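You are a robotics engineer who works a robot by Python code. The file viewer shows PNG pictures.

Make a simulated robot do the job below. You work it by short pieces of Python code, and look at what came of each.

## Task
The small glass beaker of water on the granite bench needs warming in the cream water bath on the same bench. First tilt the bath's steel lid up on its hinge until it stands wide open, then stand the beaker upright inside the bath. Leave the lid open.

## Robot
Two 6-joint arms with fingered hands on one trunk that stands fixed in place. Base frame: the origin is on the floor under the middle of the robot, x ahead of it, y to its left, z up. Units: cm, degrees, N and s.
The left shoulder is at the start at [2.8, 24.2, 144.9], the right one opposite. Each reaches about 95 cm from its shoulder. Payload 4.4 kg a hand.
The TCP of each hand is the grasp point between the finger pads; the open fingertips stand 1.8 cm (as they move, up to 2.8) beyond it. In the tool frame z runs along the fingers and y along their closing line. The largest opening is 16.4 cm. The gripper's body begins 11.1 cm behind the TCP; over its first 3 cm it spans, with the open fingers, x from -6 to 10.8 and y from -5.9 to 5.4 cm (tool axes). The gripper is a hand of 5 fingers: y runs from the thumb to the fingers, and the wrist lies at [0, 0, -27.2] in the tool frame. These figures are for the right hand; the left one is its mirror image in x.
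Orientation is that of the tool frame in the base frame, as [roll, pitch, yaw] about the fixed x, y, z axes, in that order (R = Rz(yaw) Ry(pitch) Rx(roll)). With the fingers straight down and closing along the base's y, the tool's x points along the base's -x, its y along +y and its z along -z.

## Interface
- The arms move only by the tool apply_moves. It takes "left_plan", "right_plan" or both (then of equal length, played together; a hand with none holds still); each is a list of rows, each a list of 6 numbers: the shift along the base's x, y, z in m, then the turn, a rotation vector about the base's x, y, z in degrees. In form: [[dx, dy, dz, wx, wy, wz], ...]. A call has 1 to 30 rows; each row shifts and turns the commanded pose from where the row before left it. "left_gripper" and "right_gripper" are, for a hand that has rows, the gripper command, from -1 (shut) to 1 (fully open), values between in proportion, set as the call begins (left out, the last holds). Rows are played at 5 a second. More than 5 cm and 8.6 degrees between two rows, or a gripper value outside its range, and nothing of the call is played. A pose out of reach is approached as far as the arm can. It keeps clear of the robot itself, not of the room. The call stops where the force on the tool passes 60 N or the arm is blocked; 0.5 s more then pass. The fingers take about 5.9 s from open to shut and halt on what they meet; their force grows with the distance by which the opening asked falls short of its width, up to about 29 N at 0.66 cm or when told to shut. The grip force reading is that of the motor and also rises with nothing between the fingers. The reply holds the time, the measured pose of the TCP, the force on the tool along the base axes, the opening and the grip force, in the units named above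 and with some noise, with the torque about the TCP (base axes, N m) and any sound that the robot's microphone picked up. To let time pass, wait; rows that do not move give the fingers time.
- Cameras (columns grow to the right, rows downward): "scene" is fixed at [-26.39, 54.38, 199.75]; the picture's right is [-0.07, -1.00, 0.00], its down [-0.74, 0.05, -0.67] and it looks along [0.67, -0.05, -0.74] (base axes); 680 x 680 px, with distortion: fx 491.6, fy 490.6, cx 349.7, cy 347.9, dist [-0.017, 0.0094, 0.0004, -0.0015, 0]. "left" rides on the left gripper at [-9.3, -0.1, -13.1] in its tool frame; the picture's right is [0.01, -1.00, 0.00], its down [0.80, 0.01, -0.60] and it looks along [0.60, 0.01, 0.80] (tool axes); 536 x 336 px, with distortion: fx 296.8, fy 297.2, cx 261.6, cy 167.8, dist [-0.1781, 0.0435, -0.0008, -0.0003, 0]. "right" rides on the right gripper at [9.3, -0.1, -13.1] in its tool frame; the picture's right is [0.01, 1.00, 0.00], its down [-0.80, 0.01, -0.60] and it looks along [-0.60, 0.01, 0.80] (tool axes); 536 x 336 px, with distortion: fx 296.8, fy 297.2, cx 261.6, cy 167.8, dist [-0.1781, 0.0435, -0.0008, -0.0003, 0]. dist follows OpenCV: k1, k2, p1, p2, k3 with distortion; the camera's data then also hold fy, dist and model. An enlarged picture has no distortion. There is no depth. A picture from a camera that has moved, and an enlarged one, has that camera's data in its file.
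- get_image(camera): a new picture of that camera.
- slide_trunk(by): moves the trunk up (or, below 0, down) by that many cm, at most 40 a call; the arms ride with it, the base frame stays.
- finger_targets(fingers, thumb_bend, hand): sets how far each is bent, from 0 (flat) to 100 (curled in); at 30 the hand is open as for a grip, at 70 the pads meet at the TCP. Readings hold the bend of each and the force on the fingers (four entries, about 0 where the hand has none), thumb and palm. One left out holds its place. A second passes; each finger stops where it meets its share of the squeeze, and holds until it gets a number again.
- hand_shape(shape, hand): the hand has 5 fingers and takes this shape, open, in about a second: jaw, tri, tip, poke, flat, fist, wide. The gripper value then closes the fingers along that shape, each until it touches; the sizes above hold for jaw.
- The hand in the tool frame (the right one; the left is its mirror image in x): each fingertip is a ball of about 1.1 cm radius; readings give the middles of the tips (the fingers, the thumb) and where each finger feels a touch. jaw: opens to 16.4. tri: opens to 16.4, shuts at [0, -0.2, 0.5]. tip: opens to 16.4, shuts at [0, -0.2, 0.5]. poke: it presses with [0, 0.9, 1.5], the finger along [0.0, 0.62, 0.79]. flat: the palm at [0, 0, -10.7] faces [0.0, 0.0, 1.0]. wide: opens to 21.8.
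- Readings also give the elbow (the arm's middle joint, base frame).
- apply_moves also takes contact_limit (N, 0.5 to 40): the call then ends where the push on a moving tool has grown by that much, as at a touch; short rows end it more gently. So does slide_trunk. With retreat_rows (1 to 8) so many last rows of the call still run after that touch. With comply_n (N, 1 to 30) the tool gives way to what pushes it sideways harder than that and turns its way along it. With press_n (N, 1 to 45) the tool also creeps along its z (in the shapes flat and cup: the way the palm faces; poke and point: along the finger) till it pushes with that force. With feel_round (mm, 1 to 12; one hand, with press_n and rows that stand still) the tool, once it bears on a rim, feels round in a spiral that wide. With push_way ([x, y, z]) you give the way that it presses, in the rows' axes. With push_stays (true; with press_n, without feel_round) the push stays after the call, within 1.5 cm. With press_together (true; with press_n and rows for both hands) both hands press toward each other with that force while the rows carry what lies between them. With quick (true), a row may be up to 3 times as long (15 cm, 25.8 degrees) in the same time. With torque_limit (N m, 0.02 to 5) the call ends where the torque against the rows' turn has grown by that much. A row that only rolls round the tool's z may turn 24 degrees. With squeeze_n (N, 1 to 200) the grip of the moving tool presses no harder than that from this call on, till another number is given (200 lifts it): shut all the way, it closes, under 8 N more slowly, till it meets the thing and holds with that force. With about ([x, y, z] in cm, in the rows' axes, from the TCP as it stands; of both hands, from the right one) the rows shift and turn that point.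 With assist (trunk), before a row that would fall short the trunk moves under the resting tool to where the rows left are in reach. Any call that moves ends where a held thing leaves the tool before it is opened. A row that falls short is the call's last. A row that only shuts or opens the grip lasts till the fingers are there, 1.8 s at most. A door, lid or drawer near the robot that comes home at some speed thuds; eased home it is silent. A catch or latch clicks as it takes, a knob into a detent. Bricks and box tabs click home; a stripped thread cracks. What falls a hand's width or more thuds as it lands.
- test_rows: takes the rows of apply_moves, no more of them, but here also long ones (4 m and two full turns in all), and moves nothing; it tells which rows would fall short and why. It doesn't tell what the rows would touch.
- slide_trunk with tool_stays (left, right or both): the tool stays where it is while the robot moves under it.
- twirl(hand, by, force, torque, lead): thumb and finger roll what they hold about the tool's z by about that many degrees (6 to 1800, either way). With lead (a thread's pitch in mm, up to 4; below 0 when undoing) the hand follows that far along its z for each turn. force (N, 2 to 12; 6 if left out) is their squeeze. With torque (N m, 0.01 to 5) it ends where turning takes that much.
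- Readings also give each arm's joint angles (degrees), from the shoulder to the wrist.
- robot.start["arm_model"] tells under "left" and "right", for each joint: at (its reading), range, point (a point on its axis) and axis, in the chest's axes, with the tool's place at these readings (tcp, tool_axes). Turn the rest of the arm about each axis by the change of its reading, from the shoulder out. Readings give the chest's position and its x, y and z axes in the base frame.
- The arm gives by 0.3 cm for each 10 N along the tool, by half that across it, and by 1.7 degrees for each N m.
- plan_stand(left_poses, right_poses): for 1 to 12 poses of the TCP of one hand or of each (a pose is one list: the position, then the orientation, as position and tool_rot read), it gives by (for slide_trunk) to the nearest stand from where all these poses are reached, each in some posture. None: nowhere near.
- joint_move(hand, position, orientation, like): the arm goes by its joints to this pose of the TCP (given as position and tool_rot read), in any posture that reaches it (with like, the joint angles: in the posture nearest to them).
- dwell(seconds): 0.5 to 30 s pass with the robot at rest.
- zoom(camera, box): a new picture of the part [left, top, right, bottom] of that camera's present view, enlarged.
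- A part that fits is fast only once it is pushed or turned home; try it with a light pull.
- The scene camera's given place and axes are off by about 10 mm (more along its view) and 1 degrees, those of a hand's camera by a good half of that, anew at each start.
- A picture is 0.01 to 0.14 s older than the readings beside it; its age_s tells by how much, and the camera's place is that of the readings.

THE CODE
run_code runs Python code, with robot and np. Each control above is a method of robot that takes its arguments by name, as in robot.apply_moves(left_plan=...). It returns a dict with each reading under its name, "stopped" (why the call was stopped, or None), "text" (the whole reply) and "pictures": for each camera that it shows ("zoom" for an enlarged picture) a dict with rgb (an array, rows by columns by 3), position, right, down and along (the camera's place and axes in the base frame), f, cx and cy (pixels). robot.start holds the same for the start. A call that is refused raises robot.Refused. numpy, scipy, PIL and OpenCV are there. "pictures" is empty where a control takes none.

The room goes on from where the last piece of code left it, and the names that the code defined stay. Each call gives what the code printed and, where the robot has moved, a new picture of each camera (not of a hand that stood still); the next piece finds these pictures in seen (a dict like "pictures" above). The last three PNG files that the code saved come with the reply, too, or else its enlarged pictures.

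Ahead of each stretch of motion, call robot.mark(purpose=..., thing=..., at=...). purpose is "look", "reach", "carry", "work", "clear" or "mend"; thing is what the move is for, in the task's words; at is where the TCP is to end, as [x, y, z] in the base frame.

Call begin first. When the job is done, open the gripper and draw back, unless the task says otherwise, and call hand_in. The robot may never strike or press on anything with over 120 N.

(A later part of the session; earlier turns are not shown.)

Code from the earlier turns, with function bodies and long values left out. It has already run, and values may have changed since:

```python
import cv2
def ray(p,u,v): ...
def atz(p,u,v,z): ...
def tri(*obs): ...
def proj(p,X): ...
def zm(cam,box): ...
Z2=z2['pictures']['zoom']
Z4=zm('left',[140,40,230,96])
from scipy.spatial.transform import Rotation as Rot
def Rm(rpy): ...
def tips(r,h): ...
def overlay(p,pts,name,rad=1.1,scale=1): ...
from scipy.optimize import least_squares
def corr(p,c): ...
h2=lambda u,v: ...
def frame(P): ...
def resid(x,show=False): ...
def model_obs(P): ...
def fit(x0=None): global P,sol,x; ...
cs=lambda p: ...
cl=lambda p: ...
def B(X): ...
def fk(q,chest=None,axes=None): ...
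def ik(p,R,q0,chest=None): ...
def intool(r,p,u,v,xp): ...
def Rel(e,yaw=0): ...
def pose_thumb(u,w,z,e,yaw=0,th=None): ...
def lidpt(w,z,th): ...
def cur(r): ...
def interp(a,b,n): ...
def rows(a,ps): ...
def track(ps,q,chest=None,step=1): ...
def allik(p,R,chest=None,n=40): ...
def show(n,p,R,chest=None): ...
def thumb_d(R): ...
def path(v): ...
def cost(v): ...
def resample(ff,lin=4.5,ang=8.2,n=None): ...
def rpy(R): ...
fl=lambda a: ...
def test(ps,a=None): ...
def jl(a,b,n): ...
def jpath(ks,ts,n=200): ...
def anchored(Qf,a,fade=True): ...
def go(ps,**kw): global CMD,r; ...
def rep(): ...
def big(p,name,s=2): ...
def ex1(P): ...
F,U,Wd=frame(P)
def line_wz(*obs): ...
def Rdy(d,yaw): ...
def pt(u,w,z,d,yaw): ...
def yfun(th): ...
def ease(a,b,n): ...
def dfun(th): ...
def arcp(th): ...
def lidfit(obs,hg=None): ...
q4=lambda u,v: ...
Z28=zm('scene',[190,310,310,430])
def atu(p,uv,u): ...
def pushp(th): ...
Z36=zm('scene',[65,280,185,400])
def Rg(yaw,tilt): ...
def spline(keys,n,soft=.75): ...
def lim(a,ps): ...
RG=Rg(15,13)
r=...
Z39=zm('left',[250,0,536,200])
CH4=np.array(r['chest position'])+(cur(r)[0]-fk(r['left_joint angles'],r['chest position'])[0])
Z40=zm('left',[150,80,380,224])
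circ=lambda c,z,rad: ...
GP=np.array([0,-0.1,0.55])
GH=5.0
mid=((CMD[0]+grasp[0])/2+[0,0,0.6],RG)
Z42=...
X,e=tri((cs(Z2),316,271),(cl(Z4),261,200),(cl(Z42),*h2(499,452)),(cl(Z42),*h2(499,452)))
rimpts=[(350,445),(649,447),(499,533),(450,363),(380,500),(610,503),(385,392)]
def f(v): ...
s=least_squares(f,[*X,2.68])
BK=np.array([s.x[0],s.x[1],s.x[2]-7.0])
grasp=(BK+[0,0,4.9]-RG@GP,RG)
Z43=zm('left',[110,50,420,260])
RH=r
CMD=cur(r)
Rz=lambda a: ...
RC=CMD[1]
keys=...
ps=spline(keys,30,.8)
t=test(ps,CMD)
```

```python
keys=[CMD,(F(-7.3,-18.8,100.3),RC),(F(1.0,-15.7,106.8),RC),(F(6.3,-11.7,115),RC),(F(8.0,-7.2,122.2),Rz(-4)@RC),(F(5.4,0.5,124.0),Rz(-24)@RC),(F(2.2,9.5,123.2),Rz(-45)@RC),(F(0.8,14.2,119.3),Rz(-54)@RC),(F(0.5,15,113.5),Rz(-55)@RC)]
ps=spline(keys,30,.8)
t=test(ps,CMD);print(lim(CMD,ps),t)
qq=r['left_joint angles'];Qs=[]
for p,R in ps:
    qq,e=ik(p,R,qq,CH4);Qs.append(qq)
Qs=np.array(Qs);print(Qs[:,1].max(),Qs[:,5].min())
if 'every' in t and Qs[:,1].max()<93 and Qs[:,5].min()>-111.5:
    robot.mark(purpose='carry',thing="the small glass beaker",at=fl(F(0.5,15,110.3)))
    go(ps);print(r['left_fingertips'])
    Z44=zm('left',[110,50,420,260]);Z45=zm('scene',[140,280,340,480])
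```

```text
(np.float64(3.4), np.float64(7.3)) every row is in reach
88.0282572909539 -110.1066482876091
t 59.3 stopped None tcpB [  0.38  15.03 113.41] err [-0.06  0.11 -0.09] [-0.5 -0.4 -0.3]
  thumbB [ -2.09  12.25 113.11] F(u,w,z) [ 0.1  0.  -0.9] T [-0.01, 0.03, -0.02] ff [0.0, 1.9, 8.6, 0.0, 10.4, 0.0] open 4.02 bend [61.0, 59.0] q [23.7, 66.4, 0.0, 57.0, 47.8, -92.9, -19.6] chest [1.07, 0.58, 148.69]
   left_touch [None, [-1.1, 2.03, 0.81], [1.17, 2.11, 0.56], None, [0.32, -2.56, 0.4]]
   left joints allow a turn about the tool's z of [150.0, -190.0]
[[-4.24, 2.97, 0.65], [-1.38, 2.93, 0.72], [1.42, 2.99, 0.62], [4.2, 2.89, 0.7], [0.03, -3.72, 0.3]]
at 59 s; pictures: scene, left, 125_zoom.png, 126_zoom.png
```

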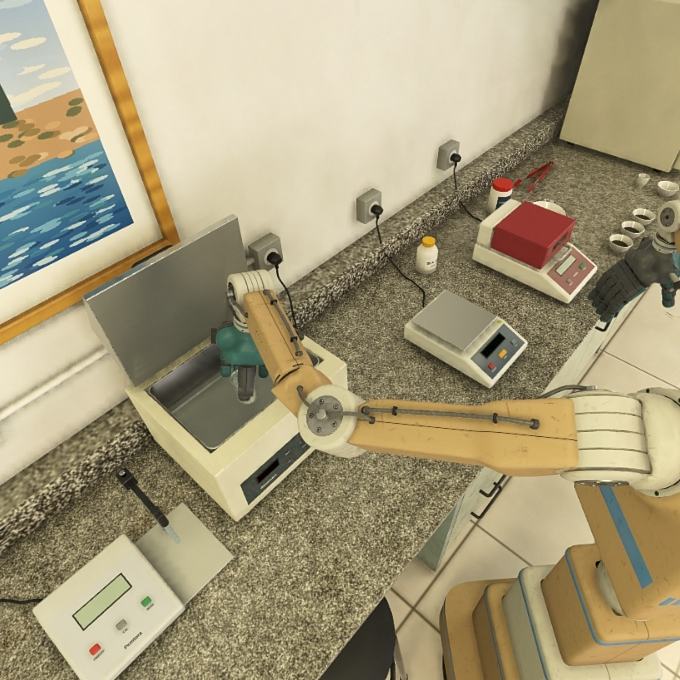

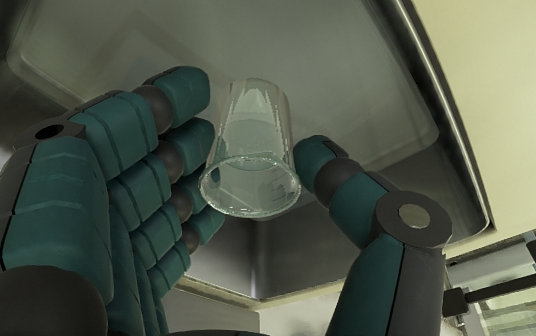

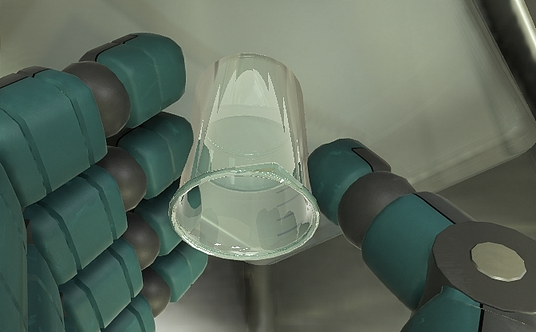

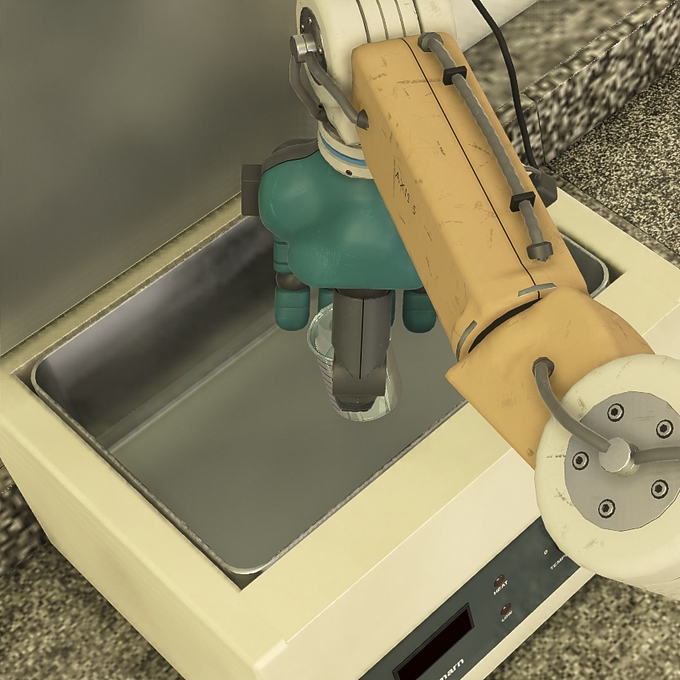

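```python
zs=list(np.arange(113.0,111.4,-0.5))+list(np.arange(111.25,108.0,-0.2))
robot.mark(purpose='carry',thing="the small glass beaker",at=fl(F(0.5,15,110.3)))
go([(F(0.5,15,z),CMD[1]) for z in zs],contact_limit=2.5);print(r['left_fingertips'])
Z46=zm('left',[110,50,420,260]);Z47=zm('scene',[190,340,300,450])
```

```text
t 64.0 stopped None tcpB [  0.35  15.26 108.01] err [ 0.08  0.29 -0.04] [-0.5 -0.5 -0.3]
  thumbB [ -2.12  12.48 107.7 ] F(u,w,z) [ 0.3  0.3 -0.9] T [0.02, -0.01, 0.0] ff [0.1, 1.9, 8.5, 0.1, 10.6, 0.0] open 4.02 bend [61.0, 59.0] q [23.6, 62.0, 0.0, 51.9, 44.3, -87.4, -21.5] chest [1.07, 0.57, 148.69]
   left_touch [None, [-1.07, 1.99, 0.85], [1.17, 2.12, 0.54], None, [0.28, -2.54, 0.38]]
   left joints allow a turn about the tool's z of [150.0, -190.0]
[[-4.24, 2.97, 0.65], [-1.38, 2.93, 0.72], [1.42, 2.99, 0.62], [4.2, 2.89, 0.7], [0.03, -3.72, 0.3]]
at 64 s; pictures: scene, left, 129_zoom.png, 130_zoom.png
```

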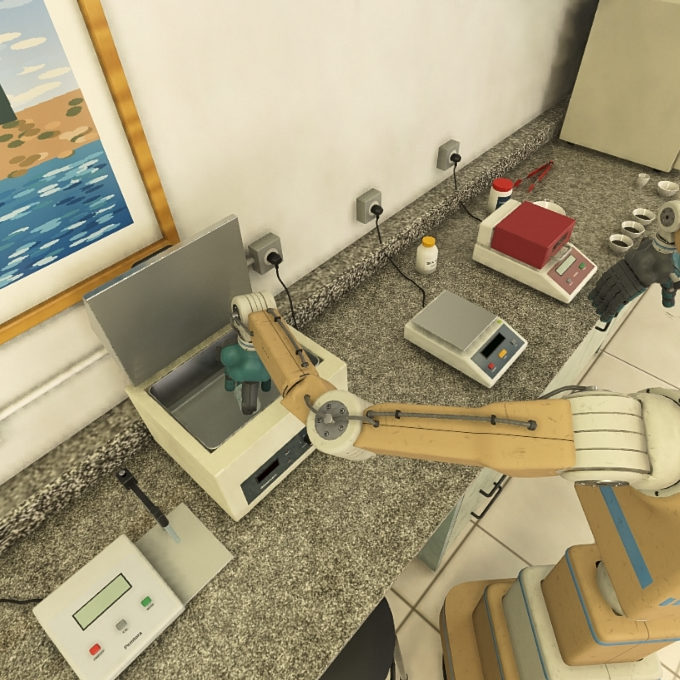

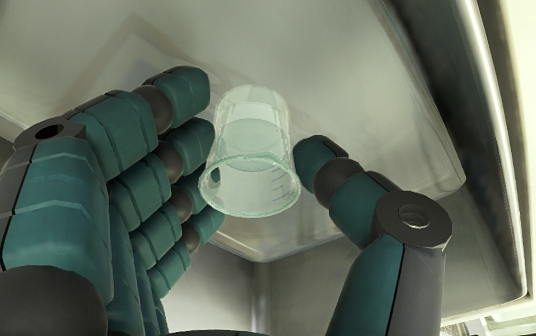

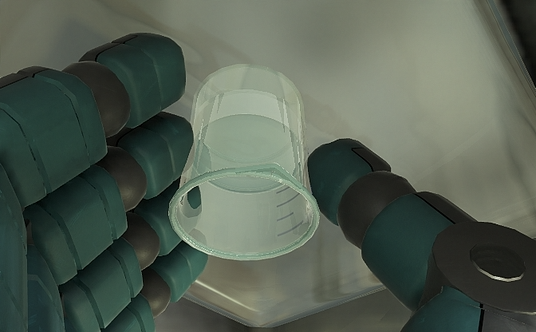

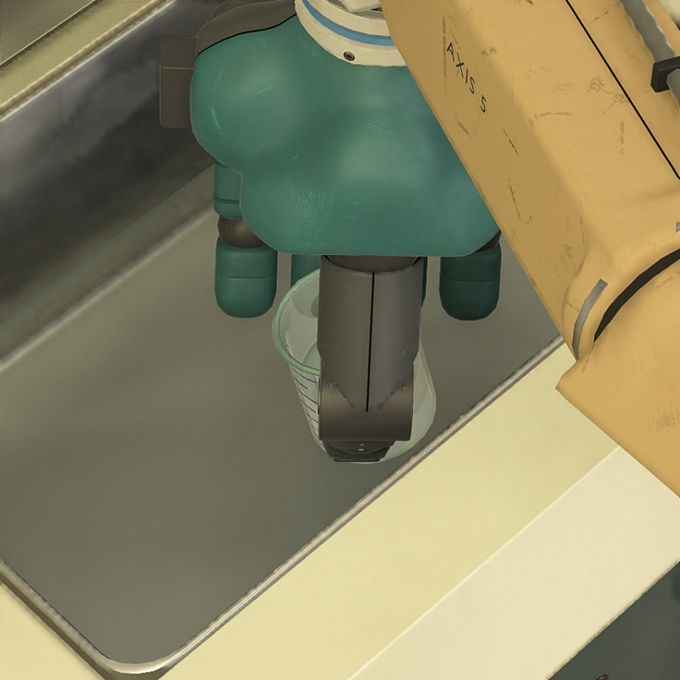

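```python
V=seen['left'];print('camera',B(cl(V)['position']))
X,e=tri((cl(Z46),252,326),(cl(Z44),262,265),(cl(Z39),*h2(283,385)));print('water corner',B(X),e)
print('water line front',line_wz((cl(V),440,112),(cl(Z44),500,80)))
for z in (103,104,105,106): print(z,B(atz(cl(V),440,112,z)),B(atz(cl(V),300,250,z)),B(atz(cl(V),230,250,z)),B(atz(cs(Z28),150,354,z)))
print('fillet',B(tri((cl(Z46),255,306),(cl(Z39),*h2(303,378)))[0]))
# water line on the beaker: overlay rings at heights above its foot
R_=cur(r)[1];ax=cur(r)[0]+R_@(cur(RH)[1].T@(BK-cur(RH)[0]));print('foot',B(ax))
overlay(cl(Z46),np.vstack([circ(ax,ax[2]+hh,2.5) for hh in (0,1,2,3)]),'c.png',rad=.03,scale=2)
print(B(cur(r)[0]+np.array([[-10.8,s*2.5,-11.1] for s in (-1,1)])@R_.T))
```

```text
camera [  9.28   6.56 118.64]
water corner [-15.48  28.35 104.81] [0.48, 0.56, 0.12]
water line front [  5.94 112.35]
103 [ -8.33   5.02 103.  ] [-19.59  25.23 103.  ] [-13.89  31.74 103.  ] [  1.81  30.56 103.  ]
104 [ -7.2    5.12 104.  ] [-17.75  24.04 104.  ] [-12.41  30.13 104.  ] [  1.45  29.73 104.  ]
105 [ -6.08   5.22 105.  ] [-15.9   22.84 105.  ] [-10.93  28.52 105.  ] [  1.09  28.91 105.  ]
106 [ -4.95   5.32 106.  ] [-14.06  21.65 106.  ] [ -9.45  26.91 106.  ] [  0.73  28.08 106.  ]
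fillet [-14.7   27.68 103.85]
foot [  0.42  15.47 102.44]
[[  8.62   4.98 116.5 ]
 [ 11.84   8.81 116.52]]
at 64 s; pictures: c.png
```

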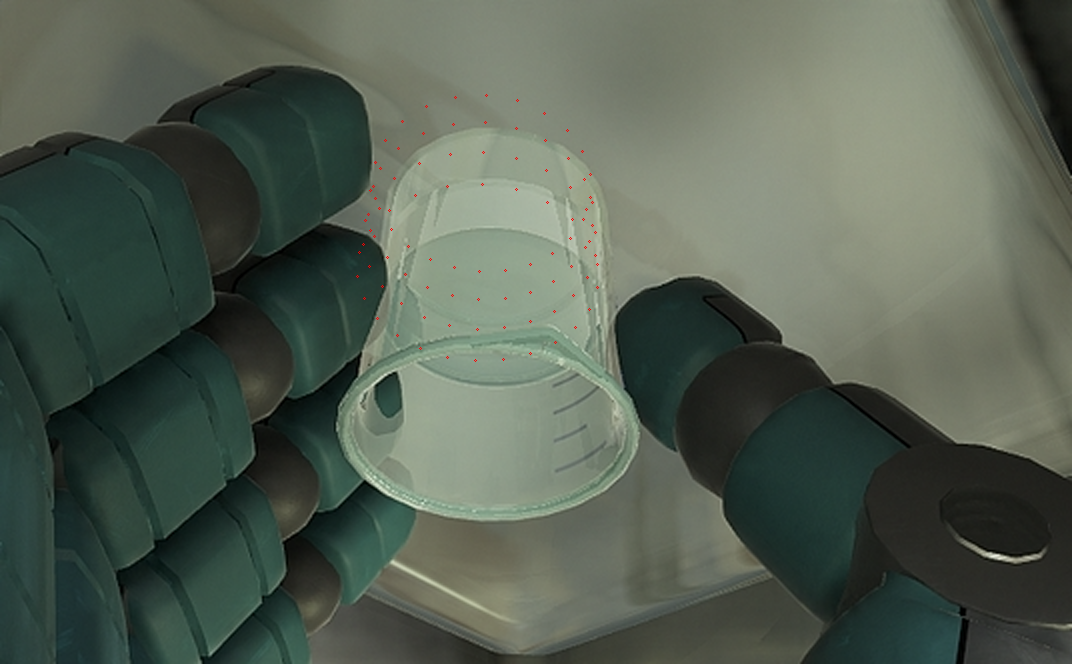

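```python
c0=CMD
ps=[(c0[0]-[0,0,0.2*k],Rz(min(10,1.2*k))@c0[1]) for k in range(1,15)]
t=test(ps,CMD);print(t)
if 'every' in t:
    robot.mark(purpose='carry',thing="the small glass beaker",at=fl(c0[0]-[0,0,1]))
    go(ps,contact_limit=2.5);print(r['left_fingertips'])
    Z48=zm('left',[110,50,420,260]);Z49=zm('scene',[190,310,330,450])
```

```text
every row is in reach
t 65.2 stopped stopped in row 4 (left hand): the force on the tool changed by as much as was asked; the commanded pose now lies on the row's line, as far along as the tool got tcpB [  0.41  15.06 107.76] err [0. 0. 0.] [0. 0. 0.]
  thumbB [ -1.91  12.15 107.47] F(u,w,z) [ 0.4 -0.1  0.8] T [0.03, -0.06, -0.02] ff [0.0, 2.1, 8.8, 0.1, 10.6, 0.1] open 4.02 bend [61.0, 59.0] q [24.2, 61.3, 0.0, 51.2, 42.9, -87.9, -18.9] chest [1.06, 0.55, 148.69]
   left_touch [None, [-1.11, 2.02, 0.82], [1.2, 2.04, 0.52], None, [0.25, -2.58, 0.41]]
   left joints allow a turn about the tool's z of [150.0, -190.0]
   stopped in row 4 (left hand) the force on the tool changed by as much as was asked; the commanded pose now lies on the row's line, as far along as the tool got
[[-4.31, 2.85, 0.7], [-1.38, 2.93, 0.72], [1.42, 2.99, 0.62], [4.2, 2.89, 0.7], [0.03, -3.72, 0.3]]
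at 65 s; pictures: scene, 134_zoom.png, 135_zoom.png
```

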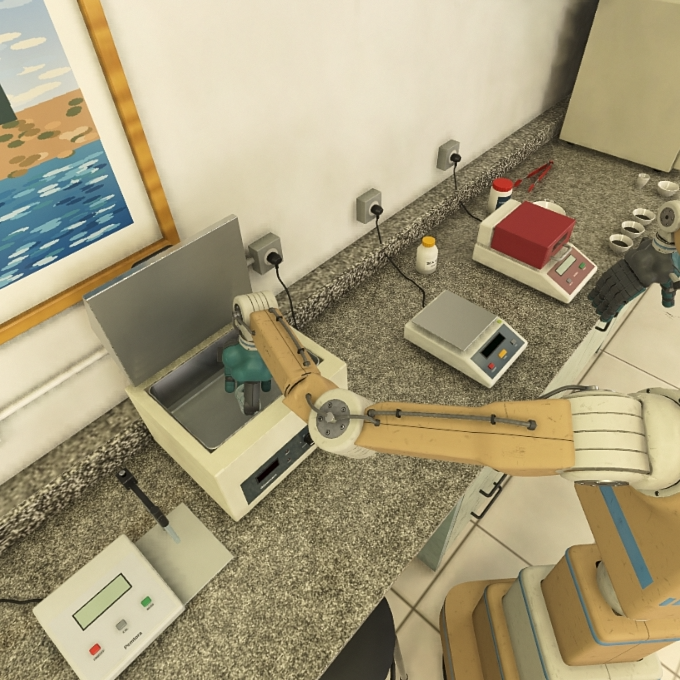

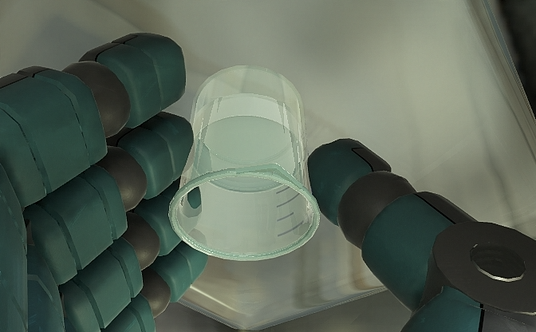

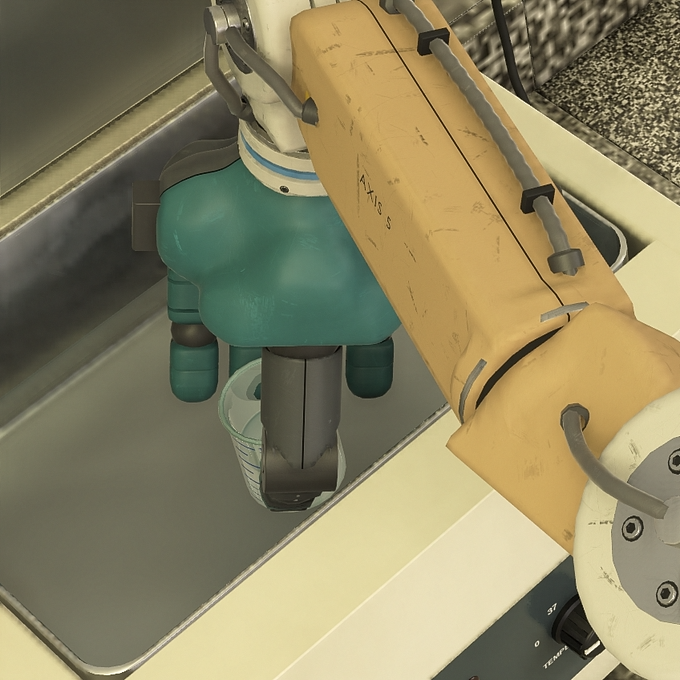

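```python
CMD=cur(r)
robot.mark(purpose='clear',thing="the small glass beaker",at=fl(CMD[0]))
go([CMD]*3,left_gripper=0.05);print(r['left_fingertips'])
Z50=zm('left',[110,50,420,260])
Rp=lambda a:Rot.from_rotvec(U*np.radians(a)).as_matrix()
keys=[CMD,(CMD[0]+[0,0,8],CMD[1]),(F(3,13,125),Rp(10)@Rz(10)@CMD[1]),(F(10,5,133),Rp(25)@Rz(35)@CMD[1])]
ps=spline(keys,14)
print(lim(CMD,ps),test(ps,CMD));track(ps,r['left_joint angles'],CH4,step=2);
```

```text
t 66.8 stopped None tcpB [  0.39  15.11 107.71] err [ 0.02  0.05 -0.05] [-0.2  0.1  0.2]
  thumbB [ -3.08  10.63 107.31] F(u,w,z) [-0.6 -0.4 -0.2] T [0.0, 0.02, -0.05] ff [0.0, 0.0, 0.1, 0.1, 0.0, 0.0] open 8.55 bend [49.0, 49.0] q [24.8, 61.2, 0.0, 50.4, 42.6, -88.0, -18.9] chest [1.07, 0.54, 148.69]
   left_mean force [0.11, -0.04, 0.16]
   right_mean force [-0.03, -0.09, 0.16]
   left joints allow a turn about the tool's z of [150.0, -190.0]
[[-4.34, 5.43, 0.59], [-1.35, 5.35, 0.64], [1.45, 5.38, 0.62], [4.29, 5.48, 0.57], [0.0, -5.66, 0.42]]
(np.float64(3.2), np.float64(6.2)) every row is in reach
0 tcp [  0.  15. 109.] q [ 25.  62.   0.  51.  43. -89. -19.] 0.0 elbow [ 17.  55. 135.] wristB [  5.  11. 135.]
2 tcp [  0.  15. 112.] q [ 26.  65.   0.  54.  45. -93. -19.] 0.0 elbow [ 17.  55. 137.] wristB [  5.  12. 139.]
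4 tcp [  1.  15. 117.] q [ 26.  69.   0.  59.  48. -97. -16.] 0.0 elbow [ 16.  56. 139.] wristB [  5.  11. 144.]
6 tcp [  2.  14. 123.] q [  21.   75.    0.   73.   54. -100.    0.] 0.0 elbow [ 13.  58. 141.] wristB [  7.   7. 149.]
8 tcp [  4.  11. 128.] q [  17.   82.    0.   85.   59. -100.   21.] 0.0 elbow [ 11.  59. 145.] wristB [ 10.   3. 153.]
10 tcp [  7.   8. 131.] q [  15.   87.    0.   96.   63. -101.   41.] 0.0 elbow [ 10.  59. 147.] wristB [ 13.  -2. 155.]
12 tcp [  9.   6. 133.] q [  16.   88.    0.  104.   64. -104.   55.] 0.0 elbow [  9.  59. 148.] wristB [ 15.  -5. 157.]
13 tcp [ 10.   5. 133.] q [  16.   88.    0.  105.   63. -105.   59.] 0.0 elbow [ 10.  59. 148.] wristB [ 16.  -6. 157.]
at 67 s; pictures: scene, left, 138_zoom.png
```

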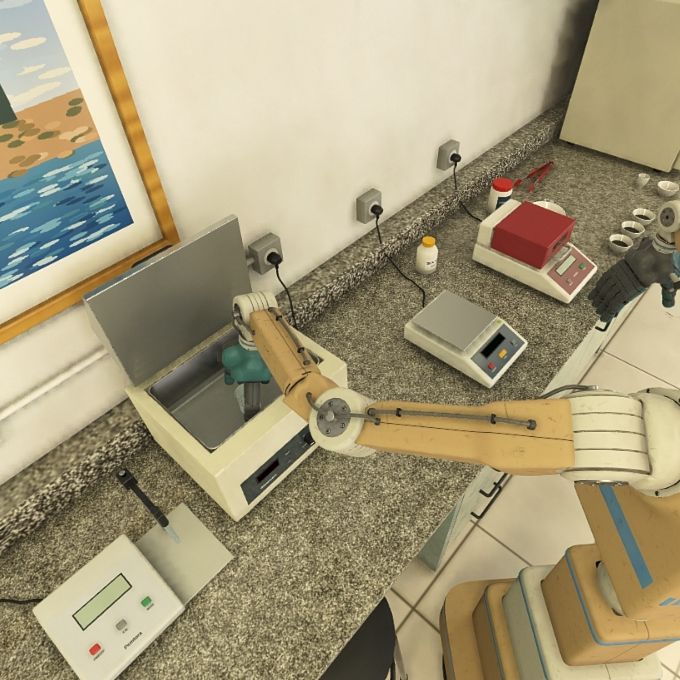

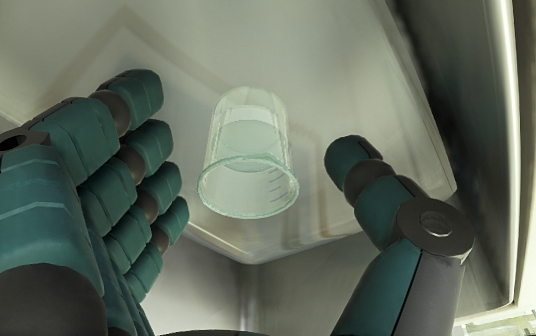

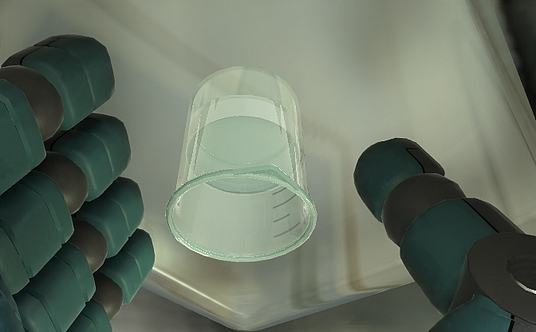

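```python
keys=[CMD,(CMD[0]+[0,0,8],CMD[1]),(F(3,13,125),Rp(10)@Rz(10)@CMD[1]),(F(14,2,133),Rp(27)@Rz(35)@CMD[1])]
ps=spline(keys,15)
t=test(ps,CMD);print(lim(CMD,ps),t)
if 'every' in t:
    robot.mark(purpose='clear',thing="the small glass beaker",at=fl(ps[-1][0]))
    go(ps,left_gripper=1)
    Z51=zm('scene',[70,200,400,530]);Z52=zm('scene',[190,340,300,450])
    Z53=zm('scene',[65,280,185,400])
    a=cv2.cvtColor(Z36['rgb'],cv2.COLOR_RGB2GRAY)[30:250,50:300].astype(np.float32);b=cv2.cvtColor(Z53['rgb'],cv2.COLOR_RGB2GRAY)[30:250,50:300].astype(np.float32)
    print(cv2.findTransformECC(a,b,np.eye(2,3,dtype=np.float32),cv2.MOTION_TRANSLATION))
```

```text
(np.float64(3.3), np.float64(5.8)) every row is in reach
t 70.4 stopped None tcpB [ 13.93   1.87 133.04] err [-0.14 -0.04  0.04] [-0.3 -0.6  0.5]
  thumbB [ 13.61  -6.41 128.33] F(u,w,z) [0.6 0.3 0.4] T [0.0, 0.01, 0.0] ff [0.0, 0.0, 0.1, 0.0, 0.0, 0.1] open 16.4 bend [30.0, 23.0] q [21.1, 80.0, 0.0, 113.0, 57.3, -114.2, 64.4] chest [0.9, 0.46, 148.63]
   left joints allow a turn about the tool's z of [0.0, 0.0]
(0.9881688735559344, array([[ 1.        ,  0.        , -0.10008026],
       [ 0.        ,  1.        , -0.16315433]], dtype=float32))
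at 70 s; pictures: scene, left, 143_zoom.png, 144_zoom.png, 145_zoom.png
```

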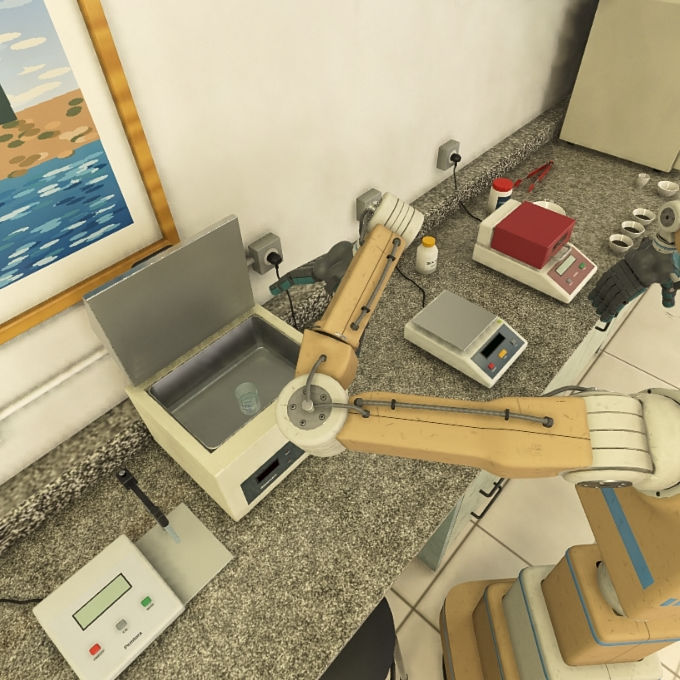

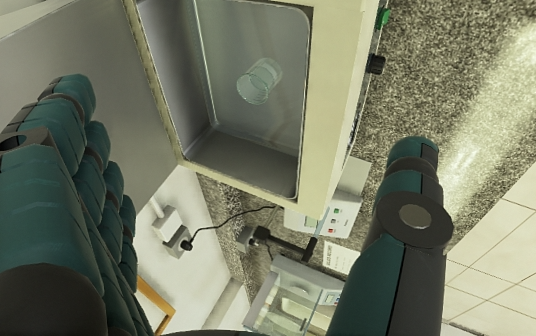

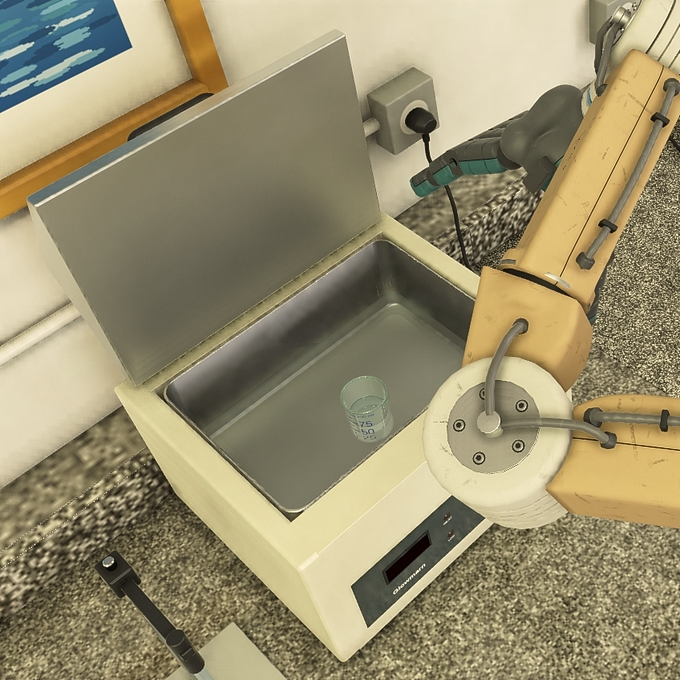

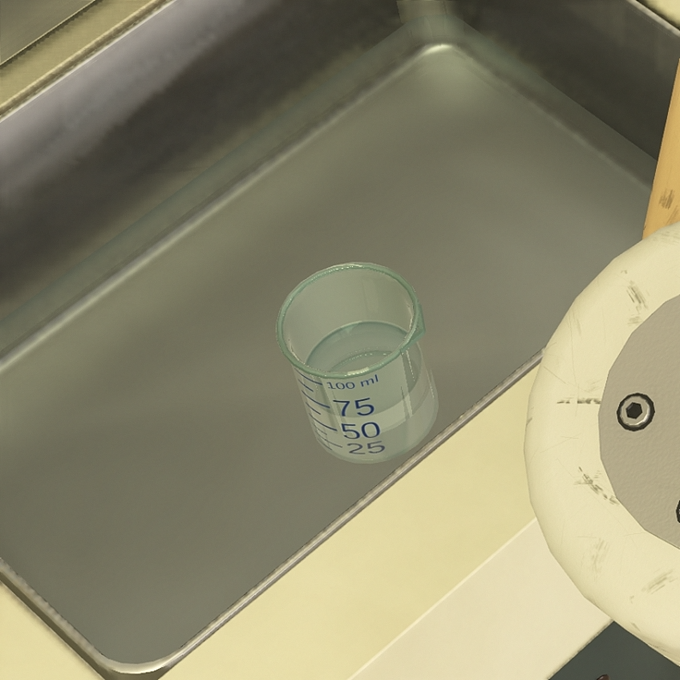

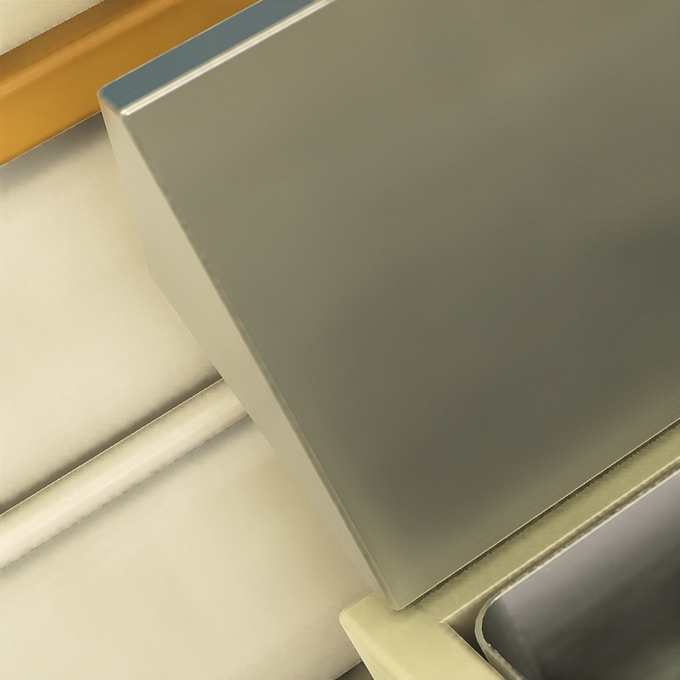

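Request:
hand_in()

```text
Handed in.
```

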